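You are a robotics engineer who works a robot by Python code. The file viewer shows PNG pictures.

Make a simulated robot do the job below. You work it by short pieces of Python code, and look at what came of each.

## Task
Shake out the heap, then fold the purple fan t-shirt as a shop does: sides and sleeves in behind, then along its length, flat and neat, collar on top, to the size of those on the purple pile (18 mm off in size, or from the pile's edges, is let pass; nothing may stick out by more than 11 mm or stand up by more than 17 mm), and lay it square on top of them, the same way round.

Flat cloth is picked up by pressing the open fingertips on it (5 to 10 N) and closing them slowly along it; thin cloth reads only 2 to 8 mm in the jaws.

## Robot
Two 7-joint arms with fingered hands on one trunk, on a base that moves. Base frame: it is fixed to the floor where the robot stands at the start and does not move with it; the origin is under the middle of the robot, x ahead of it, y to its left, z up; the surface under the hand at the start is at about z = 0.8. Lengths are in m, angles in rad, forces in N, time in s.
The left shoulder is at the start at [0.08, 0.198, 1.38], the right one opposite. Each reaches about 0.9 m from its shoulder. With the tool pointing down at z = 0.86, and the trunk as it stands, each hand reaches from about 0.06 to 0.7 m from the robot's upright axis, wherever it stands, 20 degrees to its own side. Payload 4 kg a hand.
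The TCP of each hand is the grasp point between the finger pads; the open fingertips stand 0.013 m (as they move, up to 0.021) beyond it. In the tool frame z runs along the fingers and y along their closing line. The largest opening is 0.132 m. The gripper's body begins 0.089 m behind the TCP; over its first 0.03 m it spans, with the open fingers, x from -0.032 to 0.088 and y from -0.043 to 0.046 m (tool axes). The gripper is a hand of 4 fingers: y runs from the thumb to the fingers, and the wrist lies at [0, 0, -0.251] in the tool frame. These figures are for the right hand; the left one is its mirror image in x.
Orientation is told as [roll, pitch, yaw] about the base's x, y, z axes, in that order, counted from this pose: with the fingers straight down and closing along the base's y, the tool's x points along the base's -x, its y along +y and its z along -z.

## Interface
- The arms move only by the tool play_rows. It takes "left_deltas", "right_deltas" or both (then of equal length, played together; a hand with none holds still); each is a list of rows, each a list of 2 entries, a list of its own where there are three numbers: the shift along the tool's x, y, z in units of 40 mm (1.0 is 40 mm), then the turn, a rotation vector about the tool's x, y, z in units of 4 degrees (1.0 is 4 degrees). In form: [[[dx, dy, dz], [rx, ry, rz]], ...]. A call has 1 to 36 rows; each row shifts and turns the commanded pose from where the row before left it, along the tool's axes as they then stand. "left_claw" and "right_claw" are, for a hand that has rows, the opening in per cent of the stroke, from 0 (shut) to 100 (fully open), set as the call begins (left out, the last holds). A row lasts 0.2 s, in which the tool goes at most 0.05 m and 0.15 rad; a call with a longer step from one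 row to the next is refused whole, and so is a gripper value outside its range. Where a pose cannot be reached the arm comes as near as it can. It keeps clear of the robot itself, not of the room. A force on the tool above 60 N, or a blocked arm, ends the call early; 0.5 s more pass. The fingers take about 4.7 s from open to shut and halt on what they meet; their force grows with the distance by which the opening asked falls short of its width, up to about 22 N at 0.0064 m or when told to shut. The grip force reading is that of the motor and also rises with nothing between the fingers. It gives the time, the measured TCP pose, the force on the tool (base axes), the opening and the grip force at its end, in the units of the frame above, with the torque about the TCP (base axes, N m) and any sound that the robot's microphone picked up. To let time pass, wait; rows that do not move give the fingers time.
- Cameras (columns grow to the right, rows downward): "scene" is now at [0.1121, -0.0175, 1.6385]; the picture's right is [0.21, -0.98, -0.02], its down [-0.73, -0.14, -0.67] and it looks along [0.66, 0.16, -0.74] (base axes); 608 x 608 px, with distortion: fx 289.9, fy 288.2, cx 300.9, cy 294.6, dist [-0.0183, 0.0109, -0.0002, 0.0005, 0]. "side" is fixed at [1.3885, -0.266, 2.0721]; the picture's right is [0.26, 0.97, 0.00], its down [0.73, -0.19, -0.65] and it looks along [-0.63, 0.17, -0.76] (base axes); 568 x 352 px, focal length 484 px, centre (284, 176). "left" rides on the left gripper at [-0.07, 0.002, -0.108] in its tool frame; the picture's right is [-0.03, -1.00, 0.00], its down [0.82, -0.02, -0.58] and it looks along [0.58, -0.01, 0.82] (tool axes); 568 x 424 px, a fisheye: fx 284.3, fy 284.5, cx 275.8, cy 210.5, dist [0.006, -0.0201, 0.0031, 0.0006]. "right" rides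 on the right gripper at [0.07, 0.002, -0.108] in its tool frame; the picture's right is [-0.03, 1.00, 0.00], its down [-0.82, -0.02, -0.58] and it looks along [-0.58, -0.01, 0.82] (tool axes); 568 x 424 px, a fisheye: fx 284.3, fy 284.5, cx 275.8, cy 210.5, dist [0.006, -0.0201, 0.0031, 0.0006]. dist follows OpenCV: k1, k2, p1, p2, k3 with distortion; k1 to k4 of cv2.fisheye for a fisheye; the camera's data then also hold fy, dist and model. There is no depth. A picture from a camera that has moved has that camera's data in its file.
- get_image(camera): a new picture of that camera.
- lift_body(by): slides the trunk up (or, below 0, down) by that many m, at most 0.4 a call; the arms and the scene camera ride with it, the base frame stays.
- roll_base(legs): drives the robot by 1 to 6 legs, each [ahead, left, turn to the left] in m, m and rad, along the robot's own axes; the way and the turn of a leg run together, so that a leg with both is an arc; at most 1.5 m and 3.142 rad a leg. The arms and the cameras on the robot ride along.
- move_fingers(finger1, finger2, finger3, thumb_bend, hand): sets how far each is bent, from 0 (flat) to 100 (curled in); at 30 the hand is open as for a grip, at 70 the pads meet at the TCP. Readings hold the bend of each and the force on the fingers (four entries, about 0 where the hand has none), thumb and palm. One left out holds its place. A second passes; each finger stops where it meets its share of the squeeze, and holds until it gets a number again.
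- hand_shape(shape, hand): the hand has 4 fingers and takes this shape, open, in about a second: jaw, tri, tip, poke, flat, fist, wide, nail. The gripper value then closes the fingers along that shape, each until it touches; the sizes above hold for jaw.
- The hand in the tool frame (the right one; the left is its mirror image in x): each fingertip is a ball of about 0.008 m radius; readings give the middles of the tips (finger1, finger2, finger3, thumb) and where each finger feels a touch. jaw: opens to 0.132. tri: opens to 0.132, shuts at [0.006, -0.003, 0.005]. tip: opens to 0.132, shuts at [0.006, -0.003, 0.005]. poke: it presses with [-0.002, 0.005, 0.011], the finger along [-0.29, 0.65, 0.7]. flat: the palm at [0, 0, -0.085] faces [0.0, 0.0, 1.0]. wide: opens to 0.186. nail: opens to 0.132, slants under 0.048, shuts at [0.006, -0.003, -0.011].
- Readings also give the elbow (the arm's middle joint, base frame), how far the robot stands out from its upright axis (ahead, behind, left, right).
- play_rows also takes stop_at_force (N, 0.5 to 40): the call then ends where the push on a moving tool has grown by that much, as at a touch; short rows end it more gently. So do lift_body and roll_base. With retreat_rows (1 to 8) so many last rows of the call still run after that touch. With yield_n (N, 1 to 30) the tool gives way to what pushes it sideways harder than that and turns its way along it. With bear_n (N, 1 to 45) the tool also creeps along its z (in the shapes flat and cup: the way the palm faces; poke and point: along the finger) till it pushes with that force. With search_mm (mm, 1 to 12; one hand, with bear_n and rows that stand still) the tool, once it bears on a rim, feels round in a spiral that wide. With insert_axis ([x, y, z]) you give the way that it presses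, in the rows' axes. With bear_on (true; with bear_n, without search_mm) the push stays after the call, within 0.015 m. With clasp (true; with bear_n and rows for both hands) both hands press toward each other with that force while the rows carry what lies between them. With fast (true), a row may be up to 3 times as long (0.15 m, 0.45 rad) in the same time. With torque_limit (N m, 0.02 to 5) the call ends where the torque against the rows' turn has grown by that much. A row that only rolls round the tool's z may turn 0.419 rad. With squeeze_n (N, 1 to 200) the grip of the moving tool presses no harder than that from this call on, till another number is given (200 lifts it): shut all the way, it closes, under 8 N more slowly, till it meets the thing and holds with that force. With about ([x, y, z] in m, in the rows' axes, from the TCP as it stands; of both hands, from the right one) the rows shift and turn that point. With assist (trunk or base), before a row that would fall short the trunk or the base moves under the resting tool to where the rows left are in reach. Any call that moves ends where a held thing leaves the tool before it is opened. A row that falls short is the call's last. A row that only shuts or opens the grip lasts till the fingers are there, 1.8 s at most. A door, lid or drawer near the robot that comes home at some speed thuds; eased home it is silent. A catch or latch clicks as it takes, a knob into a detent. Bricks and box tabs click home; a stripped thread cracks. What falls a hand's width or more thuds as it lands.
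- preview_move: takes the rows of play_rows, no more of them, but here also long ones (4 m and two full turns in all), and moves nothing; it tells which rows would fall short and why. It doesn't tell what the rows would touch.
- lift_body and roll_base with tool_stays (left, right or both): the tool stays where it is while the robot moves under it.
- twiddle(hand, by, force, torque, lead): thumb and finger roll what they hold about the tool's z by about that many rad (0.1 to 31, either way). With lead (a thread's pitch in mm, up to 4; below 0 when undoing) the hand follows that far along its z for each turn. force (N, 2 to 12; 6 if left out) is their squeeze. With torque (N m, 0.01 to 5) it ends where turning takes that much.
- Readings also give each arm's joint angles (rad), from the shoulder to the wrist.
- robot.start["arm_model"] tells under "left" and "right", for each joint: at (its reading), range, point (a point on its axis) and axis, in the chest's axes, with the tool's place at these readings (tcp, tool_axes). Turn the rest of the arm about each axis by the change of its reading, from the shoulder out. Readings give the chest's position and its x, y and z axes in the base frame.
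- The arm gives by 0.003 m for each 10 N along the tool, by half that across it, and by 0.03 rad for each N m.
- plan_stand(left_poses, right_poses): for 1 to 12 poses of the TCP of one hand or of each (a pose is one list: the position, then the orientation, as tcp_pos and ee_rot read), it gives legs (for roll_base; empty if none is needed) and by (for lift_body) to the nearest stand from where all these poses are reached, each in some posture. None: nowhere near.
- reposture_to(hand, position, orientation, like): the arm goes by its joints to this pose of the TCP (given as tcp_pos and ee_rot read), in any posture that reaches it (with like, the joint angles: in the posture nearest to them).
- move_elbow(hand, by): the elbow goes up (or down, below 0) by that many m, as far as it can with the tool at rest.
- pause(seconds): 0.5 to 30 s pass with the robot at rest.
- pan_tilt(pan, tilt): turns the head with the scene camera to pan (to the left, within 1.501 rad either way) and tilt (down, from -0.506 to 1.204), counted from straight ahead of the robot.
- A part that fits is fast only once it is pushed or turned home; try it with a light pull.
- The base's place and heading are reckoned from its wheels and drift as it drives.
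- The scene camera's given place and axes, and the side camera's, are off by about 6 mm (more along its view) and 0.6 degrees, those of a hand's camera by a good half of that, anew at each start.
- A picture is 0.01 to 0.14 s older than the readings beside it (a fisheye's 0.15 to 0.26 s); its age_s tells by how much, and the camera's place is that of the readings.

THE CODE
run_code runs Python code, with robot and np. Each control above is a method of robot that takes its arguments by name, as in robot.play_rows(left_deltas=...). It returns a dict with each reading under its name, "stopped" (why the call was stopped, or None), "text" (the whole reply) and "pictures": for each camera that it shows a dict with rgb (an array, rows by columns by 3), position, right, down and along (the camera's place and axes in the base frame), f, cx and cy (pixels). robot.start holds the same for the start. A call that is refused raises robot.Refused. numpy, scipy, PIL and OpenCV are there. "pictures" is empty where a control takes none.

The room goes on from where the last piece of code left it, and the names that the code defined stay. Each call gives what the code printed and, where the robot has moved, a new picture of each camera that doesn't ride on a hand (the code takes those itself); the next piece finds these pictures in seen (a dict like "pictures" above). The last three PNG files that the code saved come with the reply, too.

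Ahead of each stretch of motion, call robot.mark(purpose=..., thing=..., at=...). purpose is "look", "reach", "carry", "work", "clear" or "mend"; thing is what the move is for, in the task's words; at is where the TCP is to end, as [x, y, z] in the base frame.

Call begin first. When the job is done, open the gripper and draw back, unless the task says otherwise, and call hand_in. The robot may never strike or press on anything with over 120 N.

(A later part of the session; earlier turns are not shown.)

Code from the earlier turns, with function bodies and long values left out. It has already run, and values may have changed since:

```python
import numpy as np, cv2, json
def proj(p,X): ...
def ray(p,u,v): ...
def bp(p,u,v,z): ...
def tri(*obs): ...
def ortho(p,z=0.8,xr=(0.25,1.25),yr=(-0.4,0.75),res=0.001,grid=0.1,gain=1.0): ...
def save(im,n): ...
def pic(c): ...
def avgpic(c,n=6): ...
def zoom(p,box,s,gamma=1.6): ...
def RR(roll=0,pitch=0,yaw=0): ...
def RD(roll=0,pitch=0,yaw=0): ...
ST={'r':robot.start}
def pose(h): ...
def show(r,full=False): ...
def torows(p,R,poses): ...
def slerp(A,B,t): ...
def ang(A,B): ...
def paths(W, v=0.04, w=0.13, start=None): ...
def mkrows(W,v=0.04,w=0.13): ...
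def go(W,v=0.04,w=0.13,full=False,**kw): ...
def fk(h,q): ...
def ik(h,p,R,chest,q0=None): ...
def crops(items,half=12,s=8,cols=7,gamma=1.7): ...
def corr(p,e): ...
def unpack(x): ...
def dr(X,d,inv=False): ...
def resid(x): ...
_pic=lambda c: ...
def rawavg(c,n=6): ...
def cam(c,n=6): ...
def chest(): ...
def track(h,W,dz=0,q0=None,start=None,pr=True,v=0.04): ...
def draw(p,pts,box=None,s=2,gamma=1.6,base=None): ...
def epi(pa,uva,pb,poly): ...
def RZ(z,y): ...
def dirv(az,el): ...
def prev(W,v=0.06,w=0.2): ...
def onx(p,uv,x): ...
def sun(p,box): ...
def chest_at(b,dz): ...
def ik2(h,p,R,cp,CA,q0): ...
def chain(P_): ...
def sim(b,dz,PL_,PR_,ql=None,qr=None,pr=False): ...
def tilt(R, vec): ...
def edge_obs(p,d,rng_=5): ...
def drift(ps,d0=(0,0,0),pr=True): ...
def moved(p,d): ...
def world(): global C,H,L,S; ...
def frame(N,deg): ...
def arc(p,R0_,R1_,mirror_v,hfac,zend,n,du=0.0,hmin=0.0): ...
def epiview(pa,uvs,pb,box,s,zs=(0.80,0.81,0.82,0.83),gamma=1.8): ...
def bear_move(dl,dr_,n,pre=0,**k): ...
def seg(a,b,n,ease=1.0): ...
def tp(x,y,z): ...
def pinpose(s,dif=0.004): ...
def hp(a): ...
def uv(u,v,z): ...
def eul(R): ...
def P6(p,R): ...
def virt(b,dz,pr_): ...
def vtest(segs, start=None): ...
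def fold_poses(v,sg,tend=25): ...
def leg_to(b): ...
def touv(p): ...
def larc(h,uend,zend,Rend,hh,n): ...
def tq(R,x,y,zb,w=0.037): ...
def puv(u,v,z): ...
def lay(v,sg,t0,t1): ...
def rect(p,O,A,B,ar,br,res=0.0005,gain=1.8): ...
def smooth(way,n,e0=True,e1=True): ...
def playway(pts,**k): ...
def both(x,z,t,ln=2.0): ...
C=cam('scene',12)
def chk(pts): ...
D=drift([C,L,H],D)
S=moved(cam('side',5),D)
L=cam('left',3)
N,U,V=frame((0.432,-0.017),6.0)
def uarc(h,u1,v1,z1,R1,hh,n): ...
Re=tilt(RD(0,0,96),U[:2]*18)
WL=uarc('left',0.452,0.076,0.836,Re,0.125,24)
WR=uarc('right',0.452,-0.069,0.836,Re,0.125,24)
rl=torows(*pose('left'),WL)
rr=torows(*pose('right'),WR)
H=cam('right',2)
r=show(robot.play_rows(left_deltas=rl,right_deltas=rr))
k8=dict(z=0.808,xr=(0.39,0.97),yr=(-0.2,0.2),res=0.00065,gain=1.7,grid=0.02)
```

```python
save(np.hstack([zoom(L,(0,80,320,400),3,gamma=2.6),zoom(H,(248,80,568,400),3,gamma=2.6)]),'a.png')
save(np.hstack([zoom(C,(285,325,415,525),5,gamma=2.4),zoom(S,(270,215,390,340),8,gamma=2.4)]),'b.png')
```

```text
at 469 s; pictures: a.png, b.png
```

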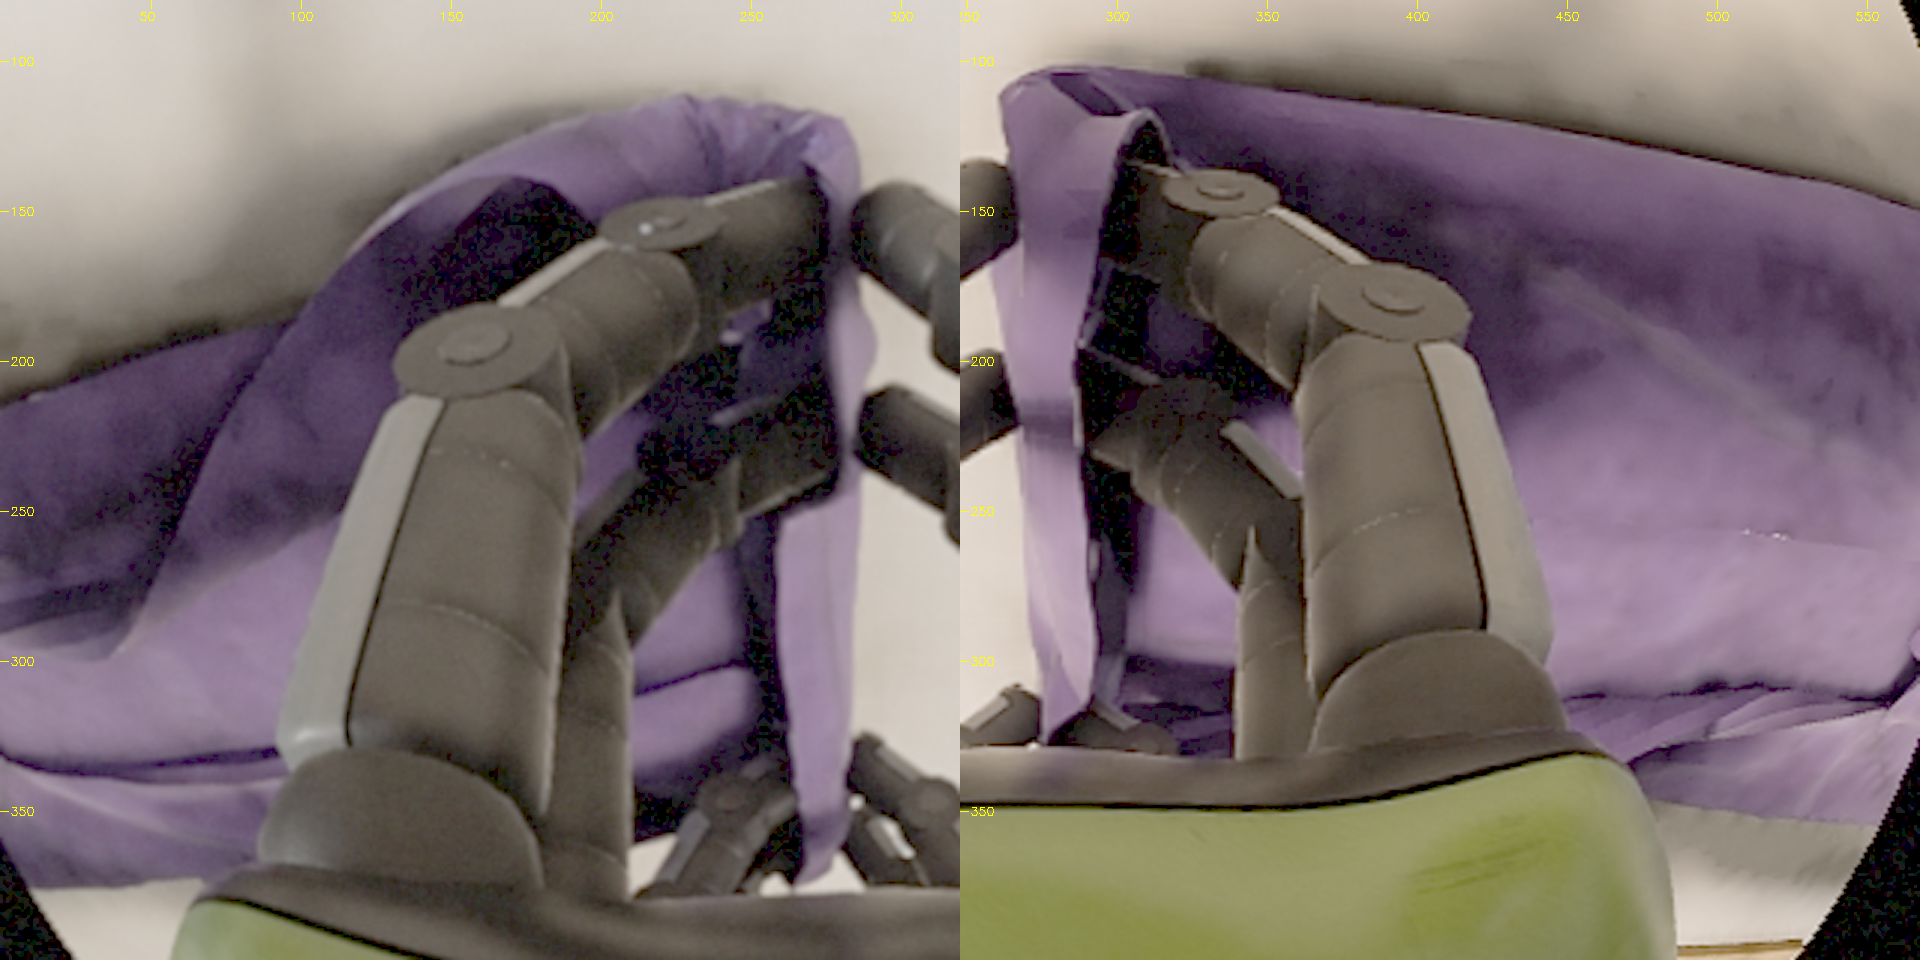

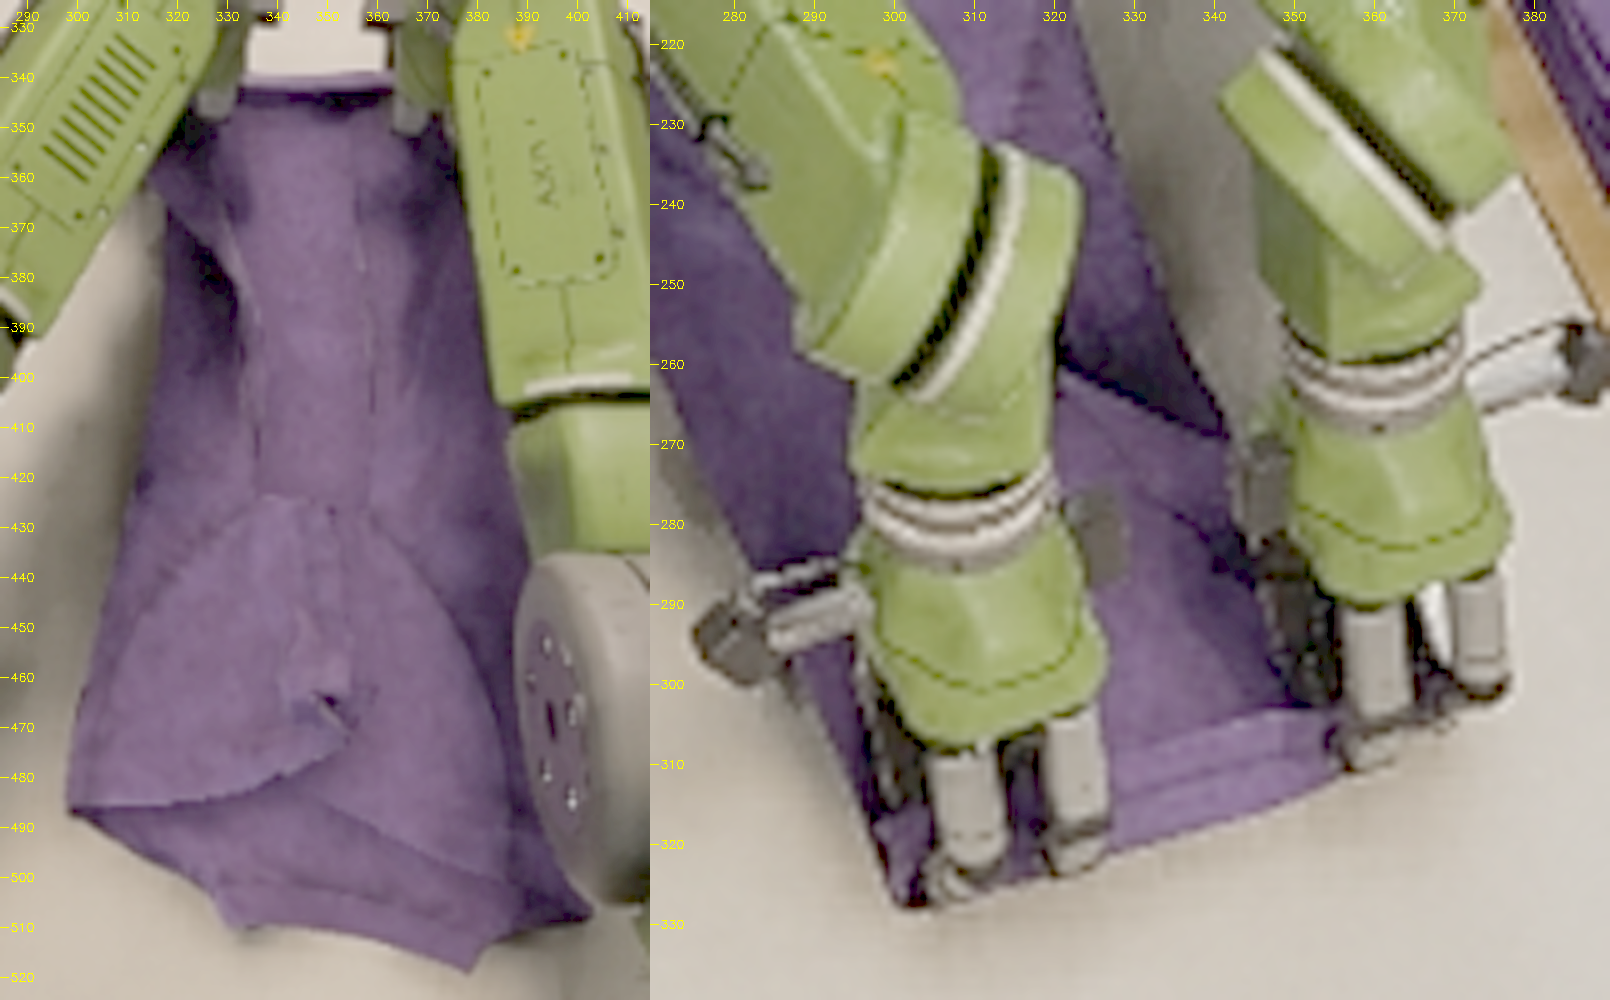

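```python
pl,Rl=pose('left');pr,Rr=pose('right')
R2=tilt(RD(0,0,96),U[:2]*24);R3=tilt(RD(0,0,96),U[:2]*30)
def sweep(p,R):
    a=(p+U*0.012+[0,0,-0.005],R2); b=(p+U*0.07+[0,0,-0.004],R3); c=(p+U*0.075+[0,0,0.04],R3)
    return seg((p,R),a,5)+seg(a,b,6)+seg(b,c,2)
WL=sweep(pl,Rl);WR=sweep(pr,Rr)
for W_ in (WL,WR):
    for i in (4,10):
        p,R=W_[i];print([ (p+R@np.array([sx*0.018,0.0245,0.005])).round(4) for sx in(1,-1)])
rl=torows(pl,Rl,WL);rr=torows(pr,Rr,WR)
r=robot.preview_move(left_deltas=rl,right_deltas=rr);print(r['text'])
```

```text
[array([0.8669, 0.0861, 0.8161]), array([0.8631, 0.1219, 0.8161])]
[array([0.9262, 0.0924, 0.815 ]), array([0.9224, 0.1282, 0.815 ])]
[array([ 0.8823, -0.0577,  0.8179]), array([ 0.8785, -0.0219,  0.8179])]
[array([ 0.9416, -0.0514,  0.8168]), array([ 0.9378, -0.0156,  0.8168])]
every row is in reach
left fingertips at the last pose, as now bent (base frame): [[0.943, 0.131, 0.866], [0.947, 0.095, 0.868], [0.961, 0.097, 0.874], [0.955, 0.133, 0.875]]
right fingertips at the last pose, as now bent (base frame): [[0.959, -0.049, 0.868], [0.958, -0.013, 0.868], [0.971, -0.012, 0.876], [0.974, -0.048, 0.876]]
at 473 s; pictures: scene, side
```

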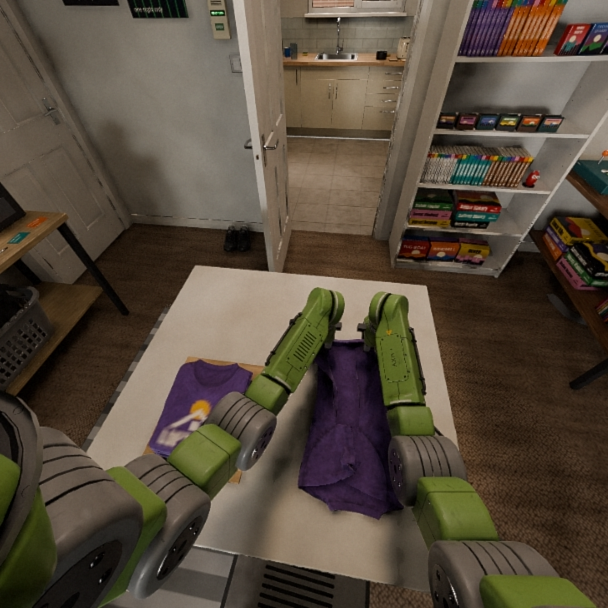

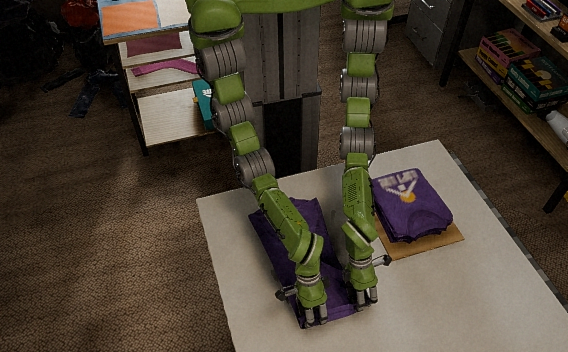

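```python
def sweep(p,R,dz):
    a=(p+U*0.008+[0,0,-0.003+dz],R2); b=(p+U*0.066+[0,0,-0.001+dz],R3); c=(p+U*0.07+[0,0,0.05],R3)
    return seg((p,R),a,5)+seg(a,b,6)+seg(b,c,2)
WL=sweep(pl,Rl,0.001);WR=sweep(pr,Rr,-0.001)
robot.mark(purpose='clear',thing='purple fan t-shirt: let the hem go',at=WL[-1][0].round(3).tolist())
r=show(robot.play_rows(left_deltas=torows(pl,Rl,WL),right_deltas=torows(pr,Rr,WR),left_claw=25,right_claw=25))
world()
save(np.hstack([zoom(L,(0,0,568,424),1.6,gamma=2),zoom(H,(0,0,568,424),1.6,gamma=2)]),'a.png')
save(np.hstack([ortho(C,**k8),ortho(S,**k8)]),'b.png')
```

```text
t 476.6 stopped None
  left [0.9431, 0.113, 0.8855] [-30.0, 0.3, 96.3] F [-0.4, -2.2, -1.2] w 0.0351 g 0.0 ff [0.0, 0.0, 0.1, 0.0, 0.0, 0.1] q [-0.297, 0.283, 0.572, 0.916, 2.513, 1.52, -0.024]
  right [0.9583, -0.0313, 0.8876] [-30.1, -0.3, 95.8] F [-3.5, -3.7, -1.1] w 0.0337 g 0.1 ff [0.0, 0.1, 0.0, 0.0, 0.0, 0.0] q [-0.202, 0.346, 0.449, 1.016, 2.625, 1.531, -0.347]
at 477 s; pictures: scene, side, a.png, b.png
```

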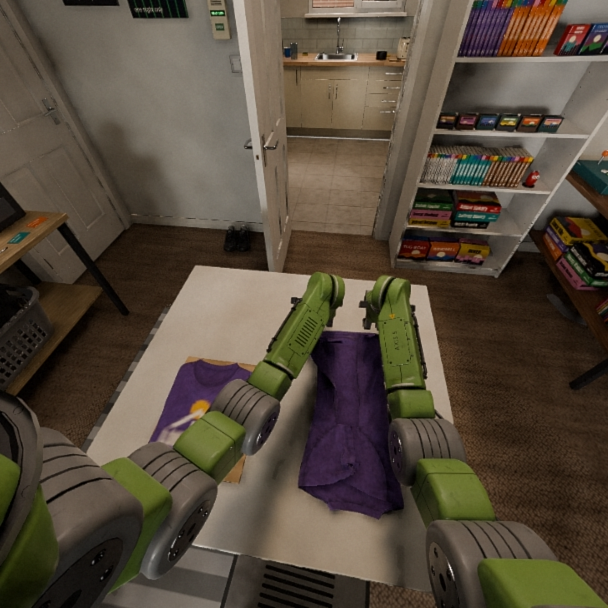

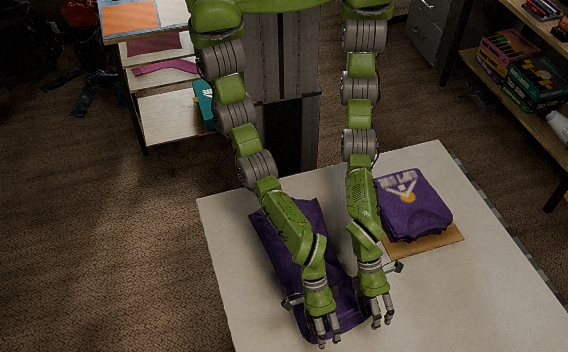

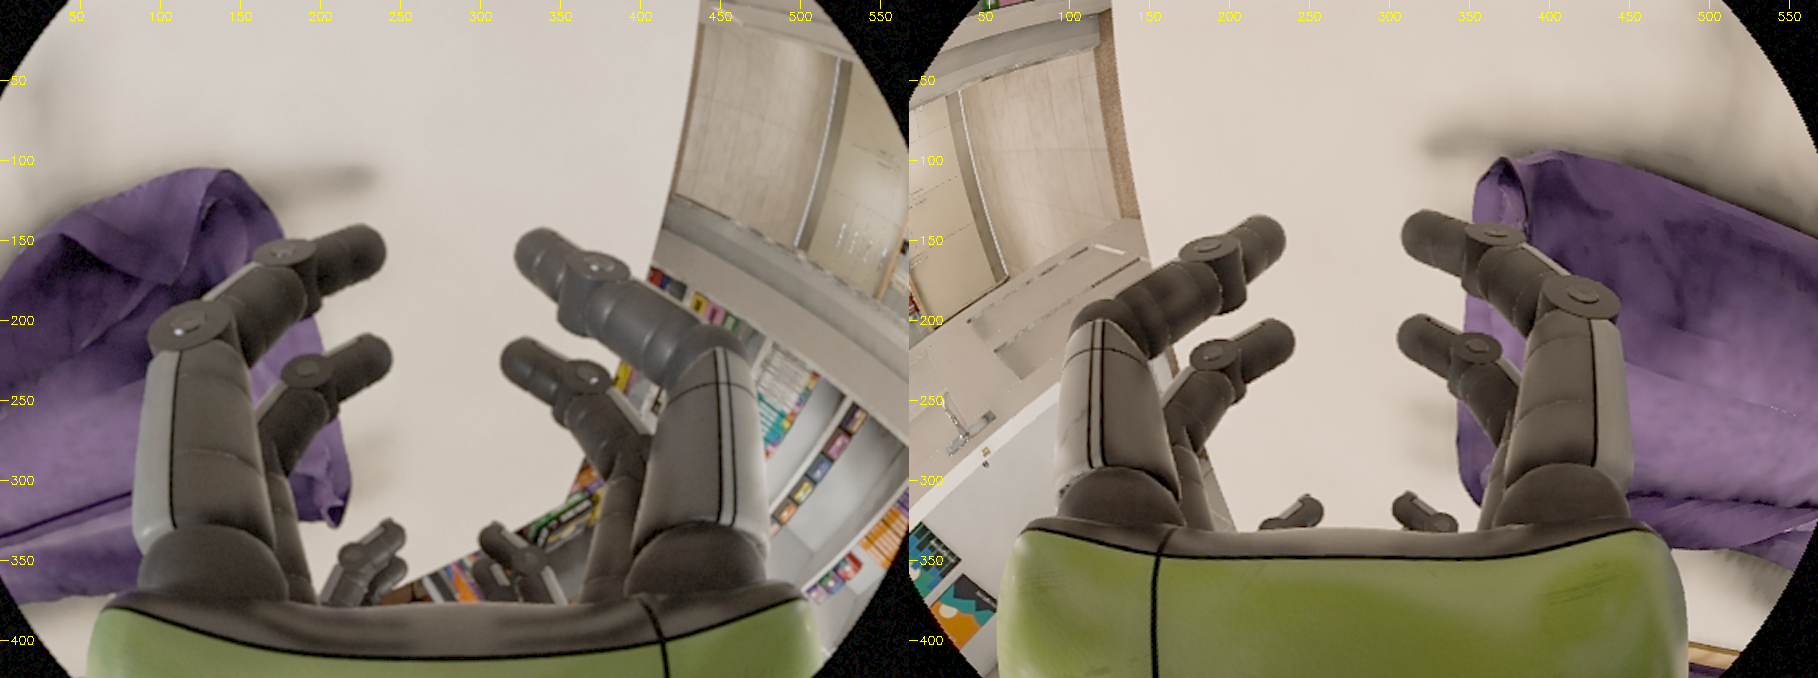

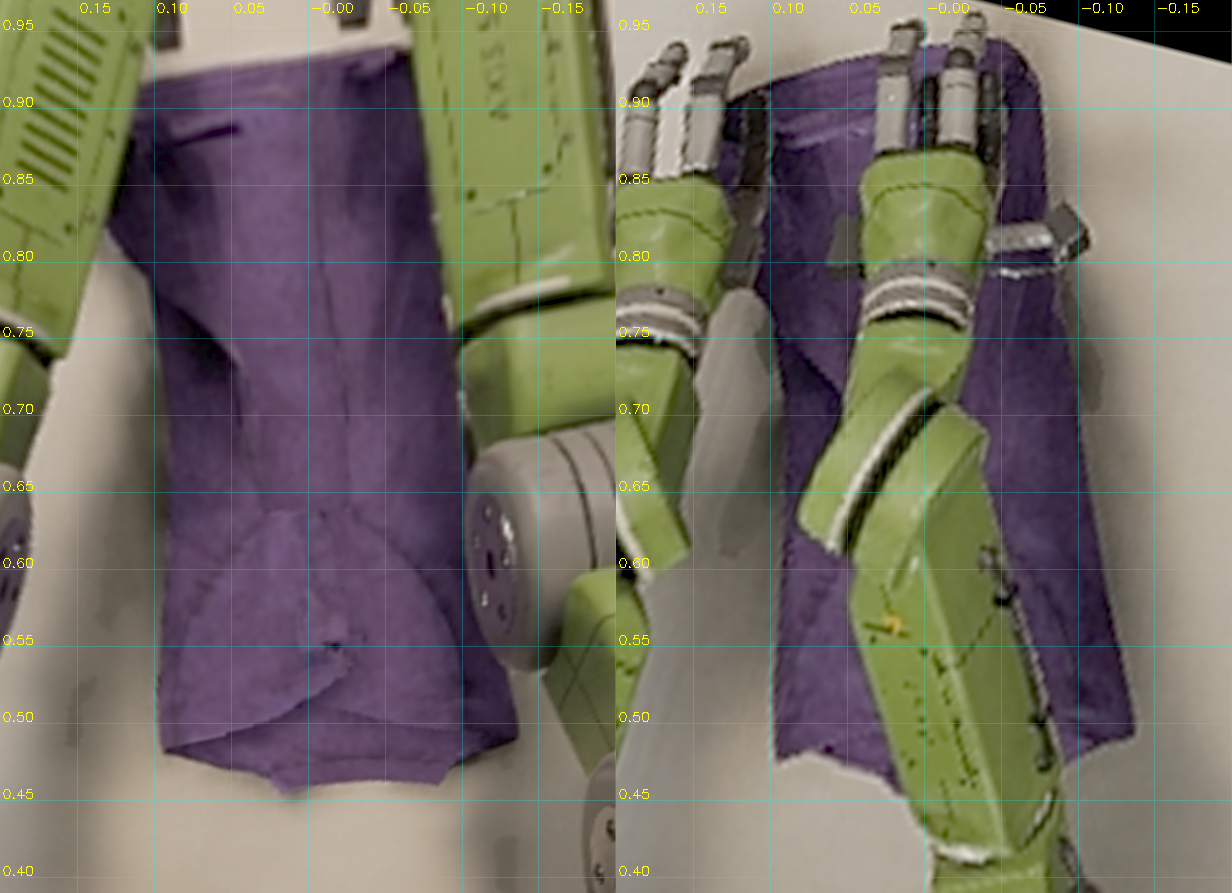

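```python
robot.mark(purpose='mend',thing='purple fan t-shirt: hands back to its sides',at=[0.76,0.0,0.96])
Rn=tilt(RD(0,0,96),U[:2]*8)
W={'left':[(np.array([0.76,0.19,0.96]),Rn)],'right':[(np.array([0.78,-0.15,0.96]),Rn)]}
r=prev(W)
if 'every row' in r['text']: r=go(W,v=0.03)
world()
save(np.hstack([zoom(L,(0,0,568,424),1.6,gamma=2),zoom(H,(0,0,568,424),1.6,gamma=2)]),'a.png')
save(np.hstack([ortho(C,**k8),ortho(S,**k8)]),'b.png')
save(np.hstack([ortho(L,**k8),ortho(H,**k8)]),'c.png')
```

```text
4 rows: ['every row is in reach']
t 479.3 stopped None
  left [0.7601, 0.1904, 0.9607] [-7.9, -0.2, 95.7] F [0.9, -2.9, 0.1] w 0.0349 g 0.0 ff [0.1, 0.1, 0.0, 0.0, 0.0, 0.0] q [-0.15, -0.297, 1.255, 1.108, 2.142, 2.498, -0.74]
  right [0.7795, -0.1502, 0.961] [-7.9, 0.2, 95.9] F [-3.6, -4.9, -1.0] w 0.0335 g 0.1 ff [0.0, 0.1, 0.0, 0.0, 0.0, 0.0] q [0.007, -0.18, 1.14, 1.15, 2.079, 2.587, -1.169]
at 479 s; pictures: scene, side, a.png, b.png, c.png
```

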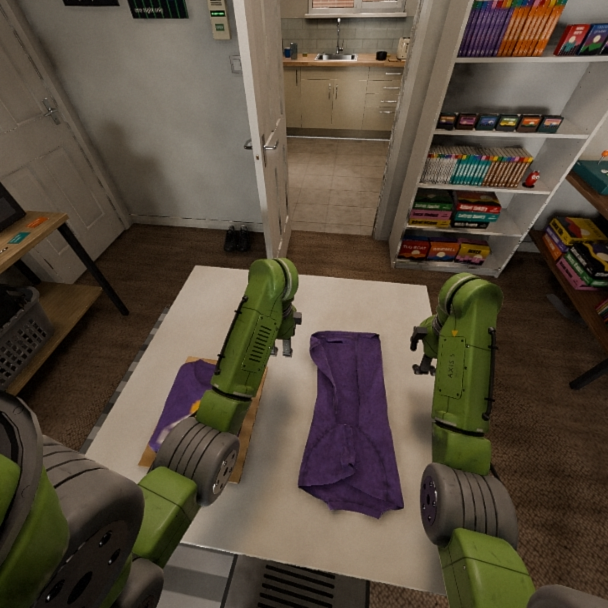

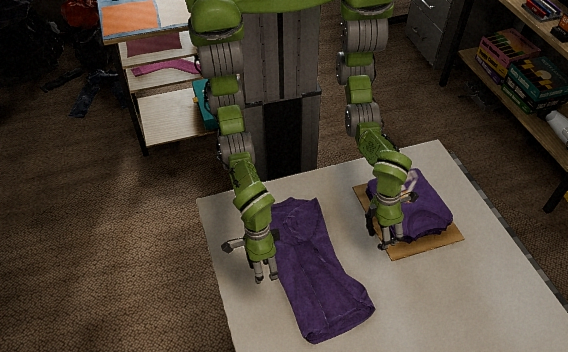

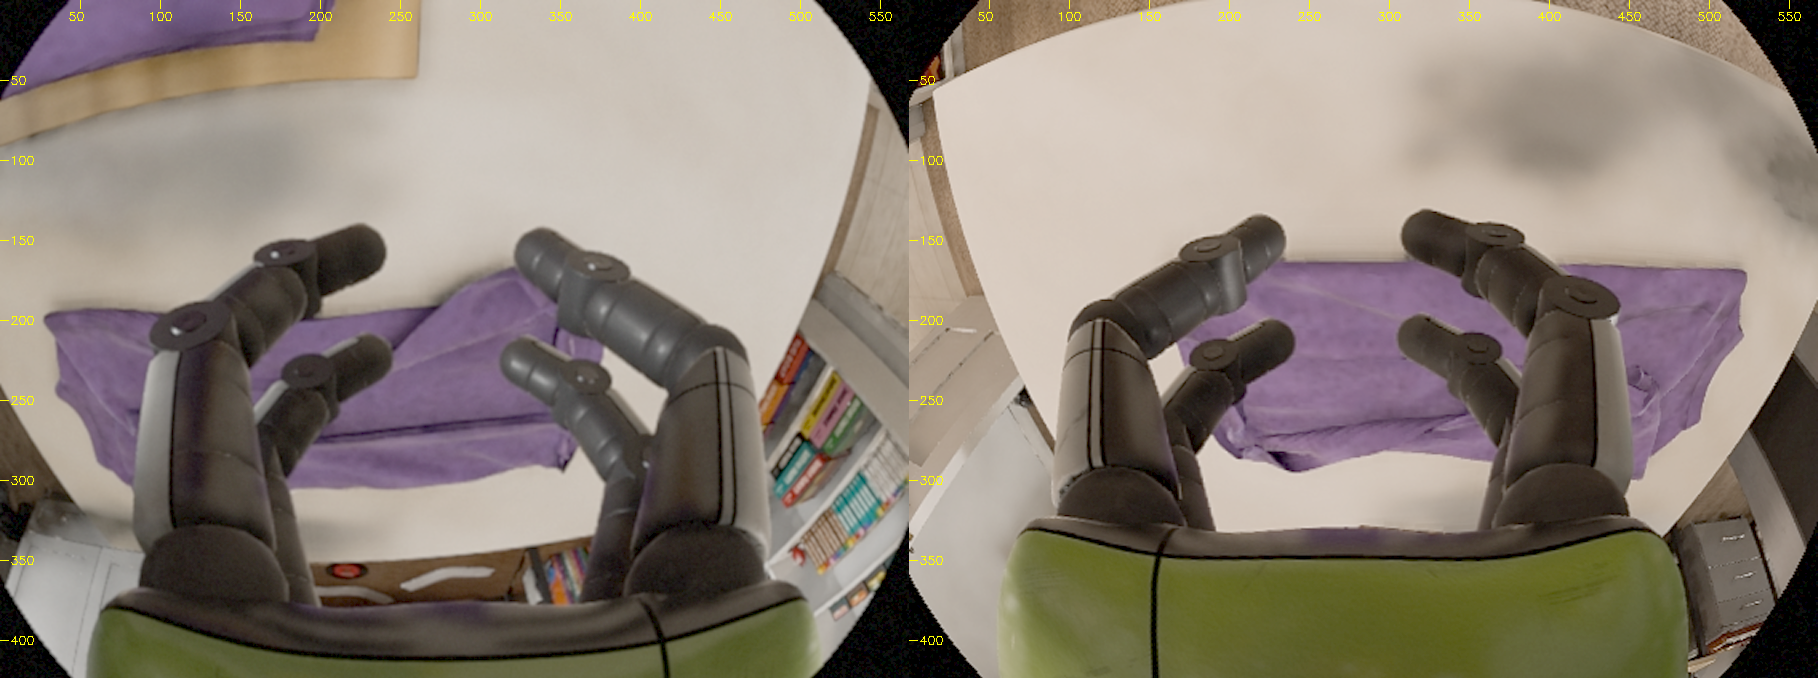

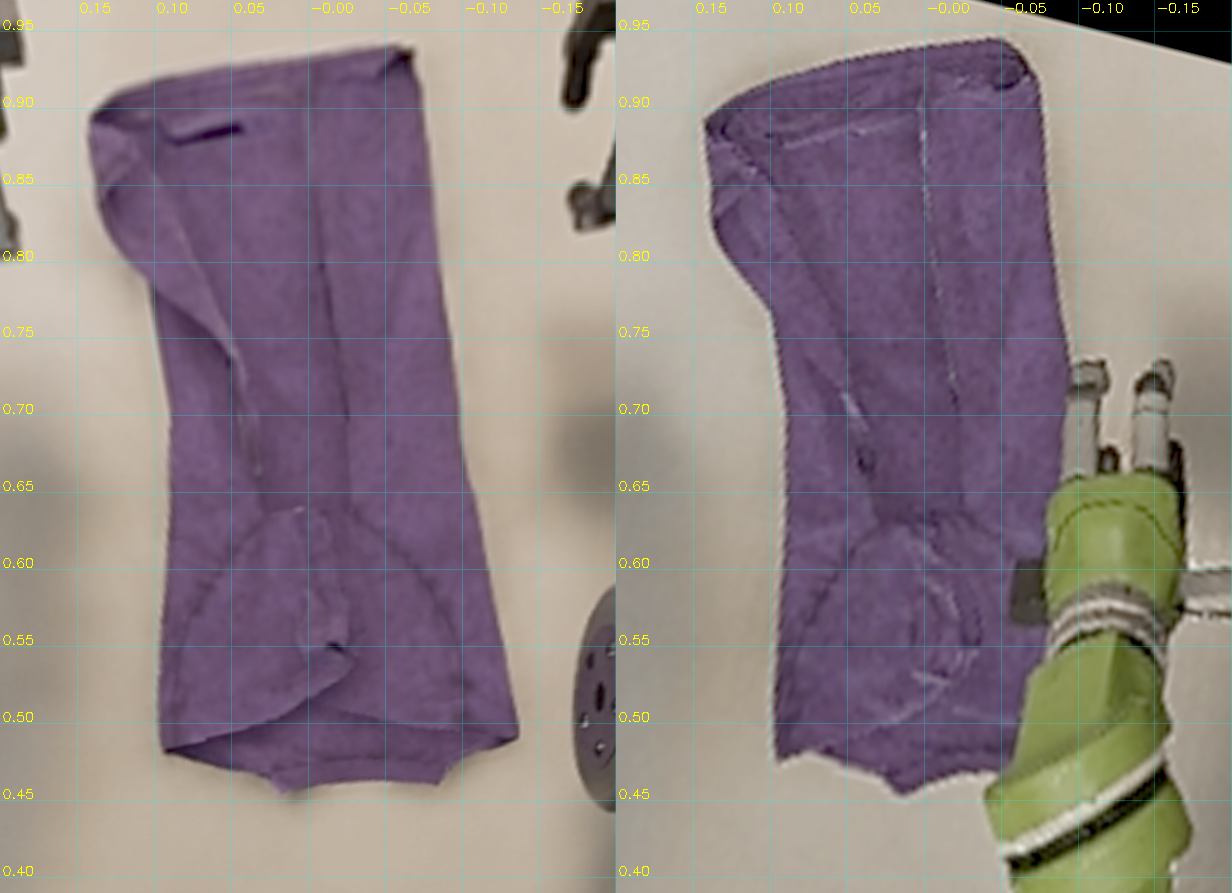

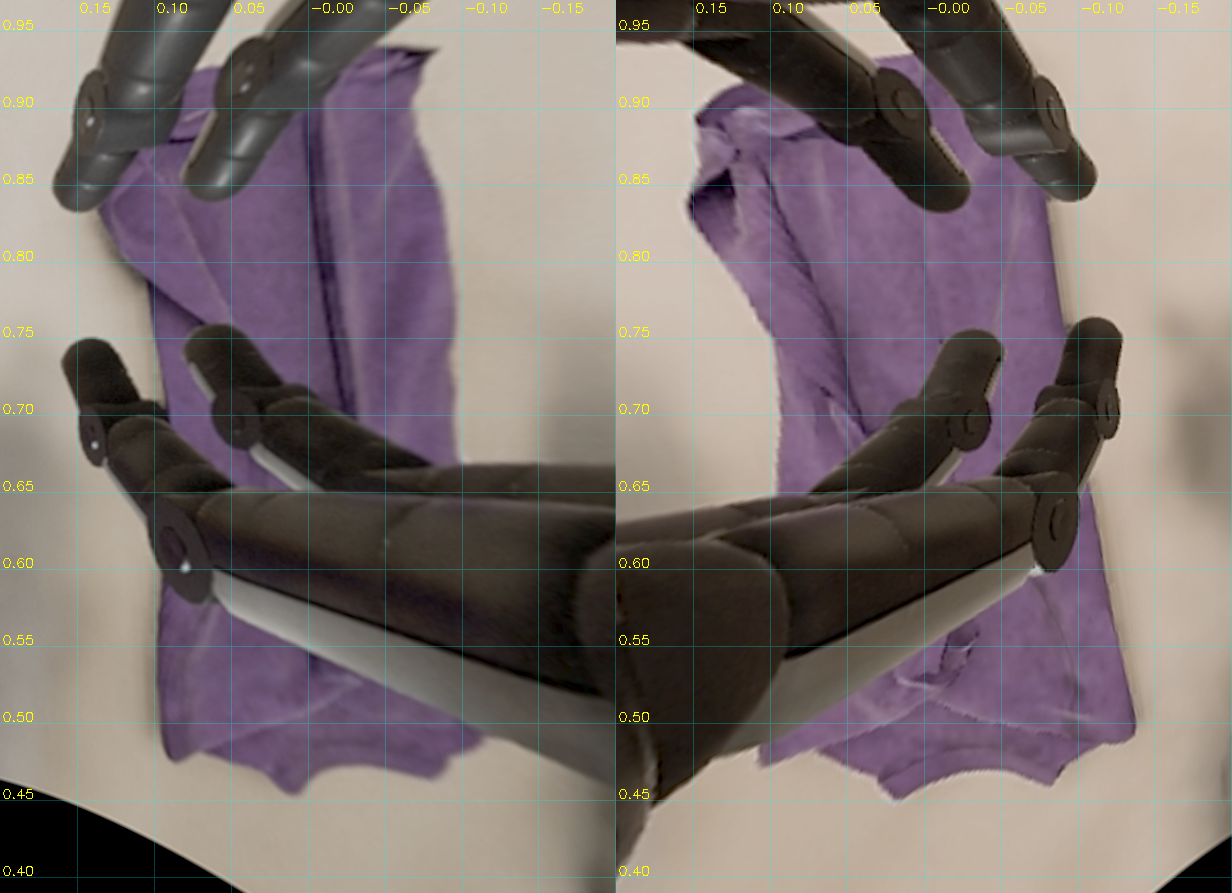

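```python
S=moved(cam('side',12),D);C=cam('scene',12);L=cam('left',8);H=cam('right',8)
def stretch(im,lo=None,hi=None):
    g=im.astype(np.float32).mean(2); m=(im[...,1].astype(int)<im[...,2].astype(int)-12)
    lo=np.percentile(g[m],0.5) if lo is None else lo; hi=np.percentile(g[m],99.5) if hi is None else hi
    g=np.clip((g-lo)/(hi-lo),0,1)*255
    return np.repeat(g[...,None],3,2).astype(np.uint8)
a=zoom(H,(165,205,305,305),7,gamma=2);b=zoom(L,(240,155,380,255),7,gamma=2)
save(np.vstack([np.hstack([a,b]),np.hstack([stretch(a),stretch(b)])]),'a.png')
a=zoom(C,(300,325,390,405),10,gamma=2);b=zoom(S,(292,268,382,348),10,gamma=2)
save(np.vstack([np.hstack([a,b]),np.hstack([stretch(a),stretch(b)])]),'b.png')
```

```text
at 479 s; pictures: a.png, b.png
```

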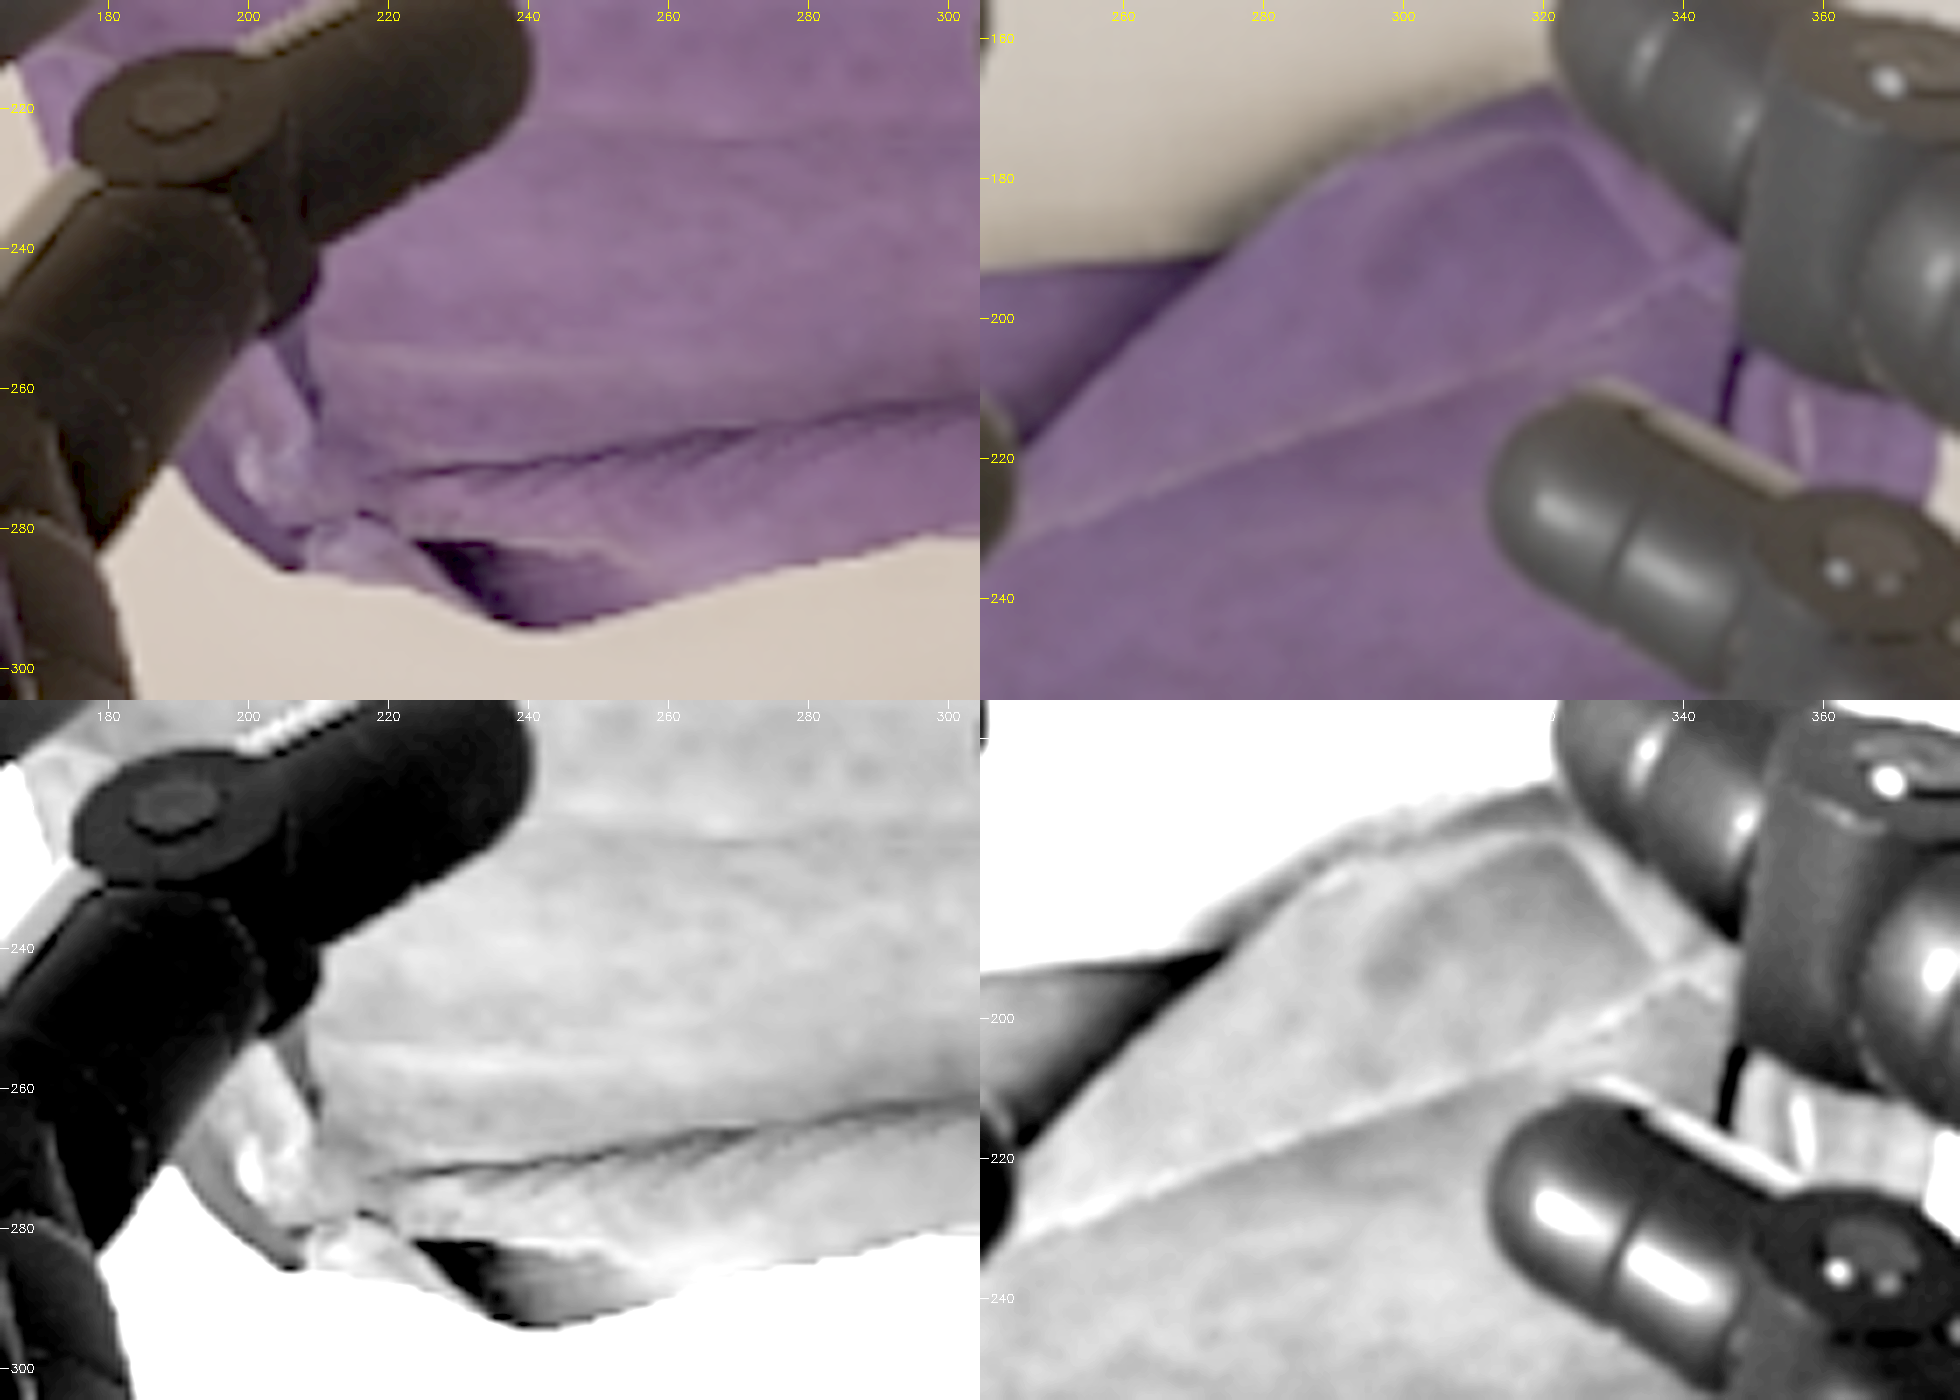

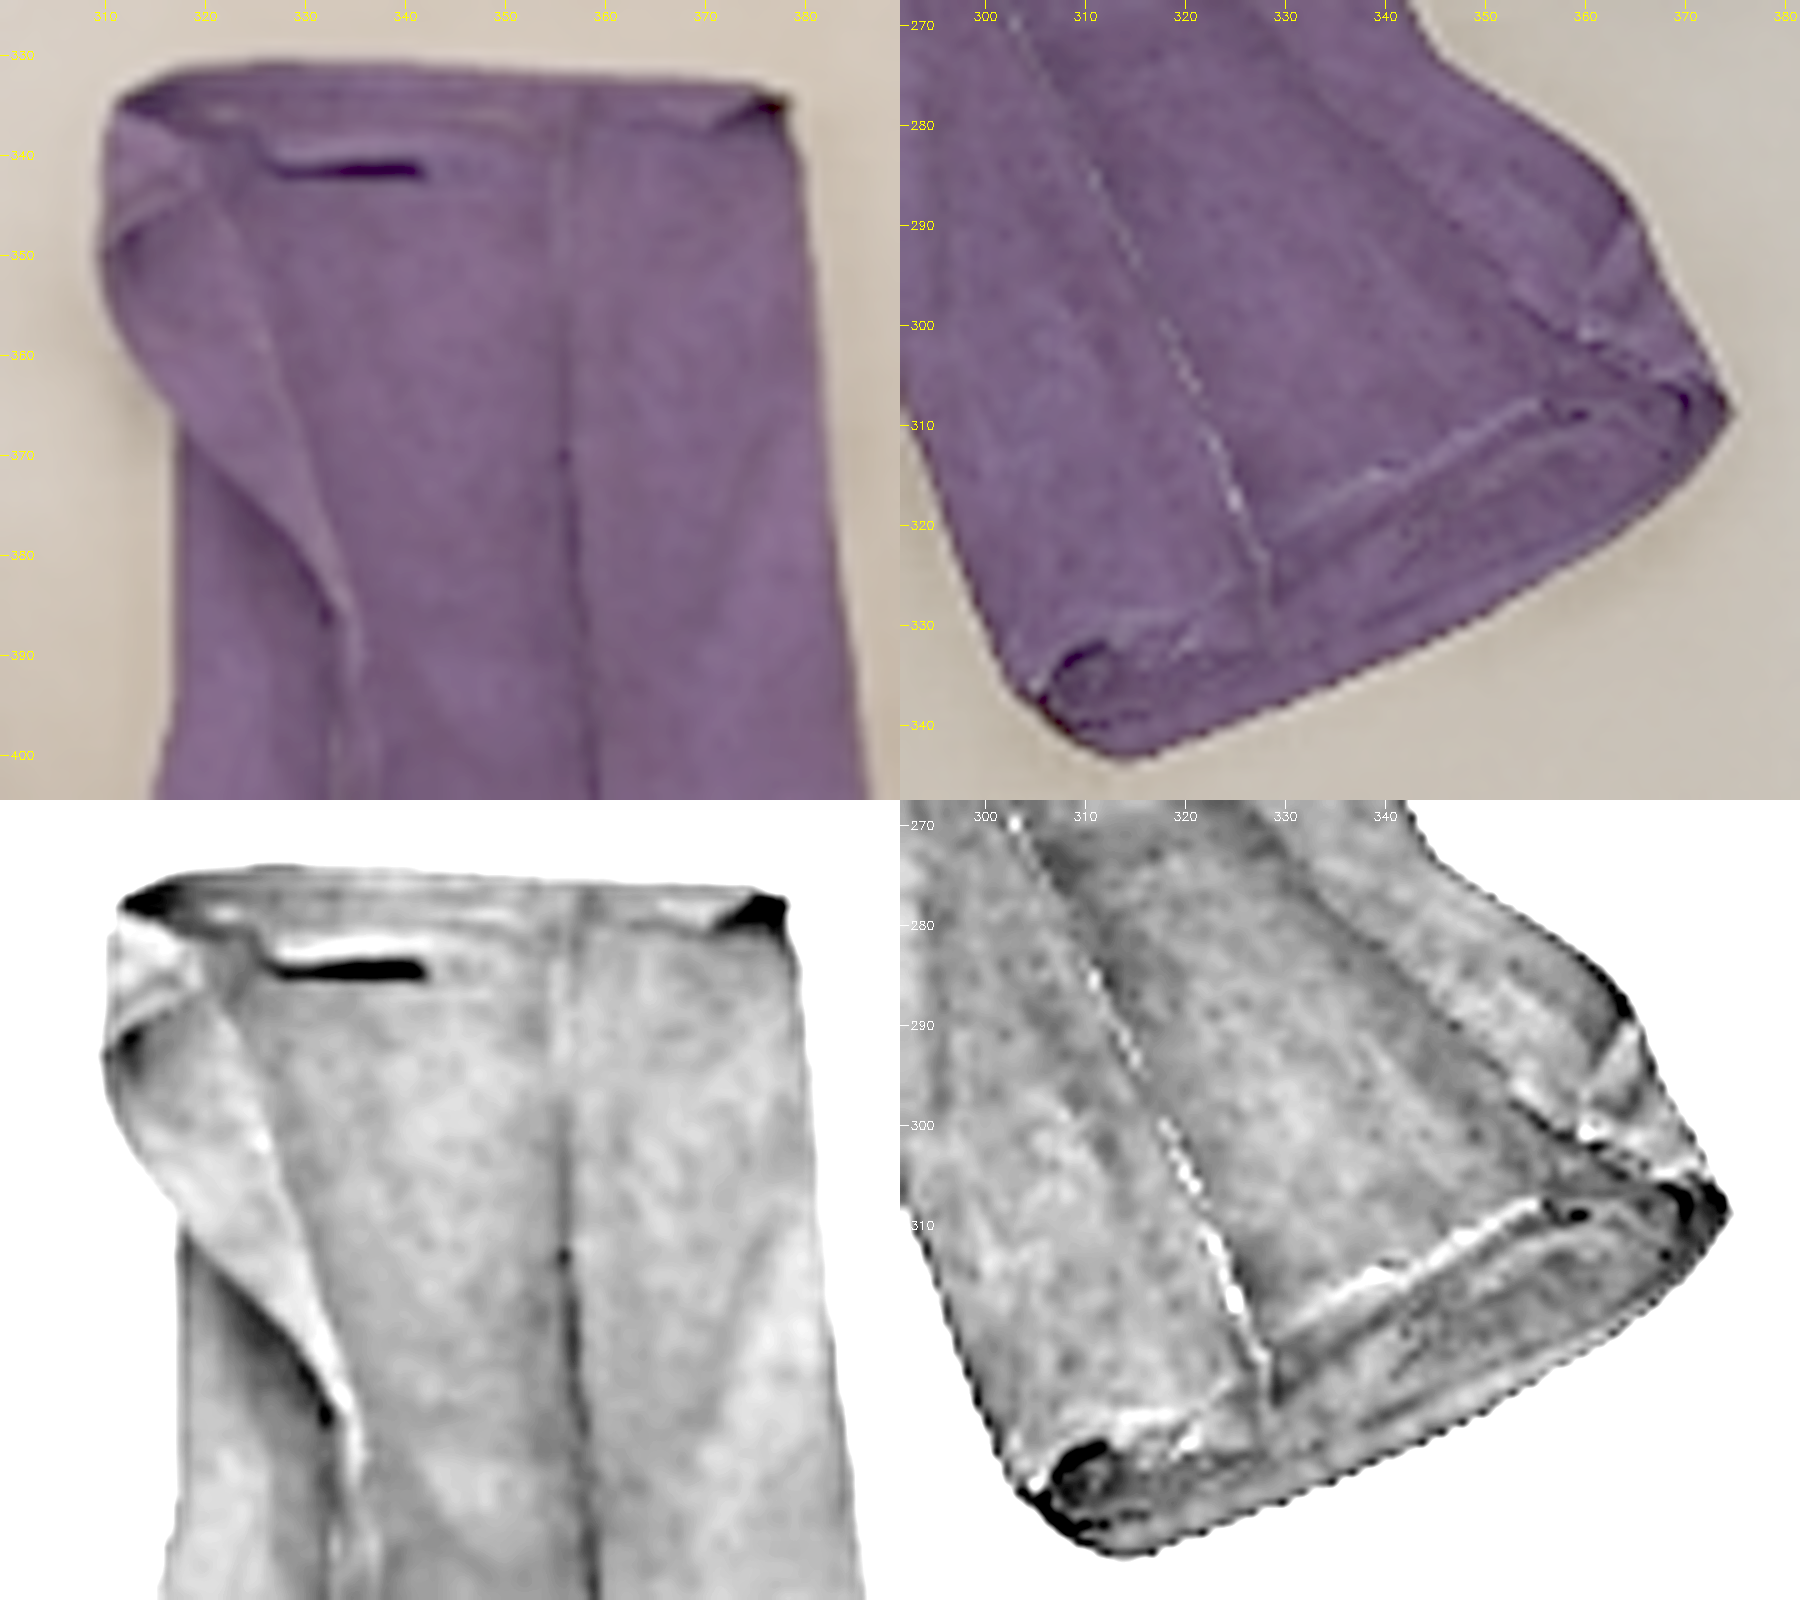

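```python
print({k:v for k,v in ST['r'].items() if not k.startswith(('left','right','text','pictures'))})
def ok(h,p,R):
    r=robot.preview_move(**mkrows({h:[(np.array(p),R)]},0.04,0.13)); t=r['text']
    return 'ok' if 'every row' in t else t.split('\n')[0][:170]
for h,y in(('left',0.09),('right',-0.04)):
    for x in(0.89,0.90,0.91,0.92): print(h,x,ok(h,[x,y,0.818],RD(0,0,97)))
for yaw in(0,30,60,130,160,180): print('left',yaw,ok('left',[0.86,0.13,0.825],RD(0,0,yaw)),'|',ok('left',[0.54,-0.02,0.825],RD(0,0,yaw)))
for yaw in(0,30,60,130,160,180): print('right',yaw,ok('right',[0.53,0.02,0.825],RD(0,0,yaw)))
```

```text
{'stopped': None, 't': 479.3, 'trunk travel left (down, up)': [-0.725, 0.115], 'robot x, y, heading': [0.2523, 0.0743, 0.001], 'stands out': [0.59, 0.28, 0.27, 0.32], 'chest position': [0.2561, 0.0442, 1.322], 'chest axes': [[1.0, 0.002, -0.002], [-0.002, 0.9998, 0.0216], [0.002, -0.0216, 0.9998]], 'head pan, tilt': [0.213, 0.836]}
left 0.89 ok
left 0.9 ok
left 0.91 left hand would fall short: row 6 (row 6: the arm is stretched; short by 0.005 m and 0.0 rad; the last pose is in reach with the trunk moved by -0.05 m; with assist the r
left 0.92 left hand would fall short: row 6 (row 6: the arm is stretched; short by 0.014 m and 0.0 rad; the last pose is in reach with the trunk moved by -0.05 m; with assist the r
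right 0.89 ok
right 0.9 ok
right 0.91 ok
right 0.92 ok
left 0 ok | ok
left 30 ok | ok
left 60 ok | ok
left 130 ok | ok
left 160 ok | ok
left 180 ok | ok
right 0 ok
right 30 ok
right 60 ok
right 130 ok
right 160 ok
right 180 ok
at 479 s; pictures: scene, side
```

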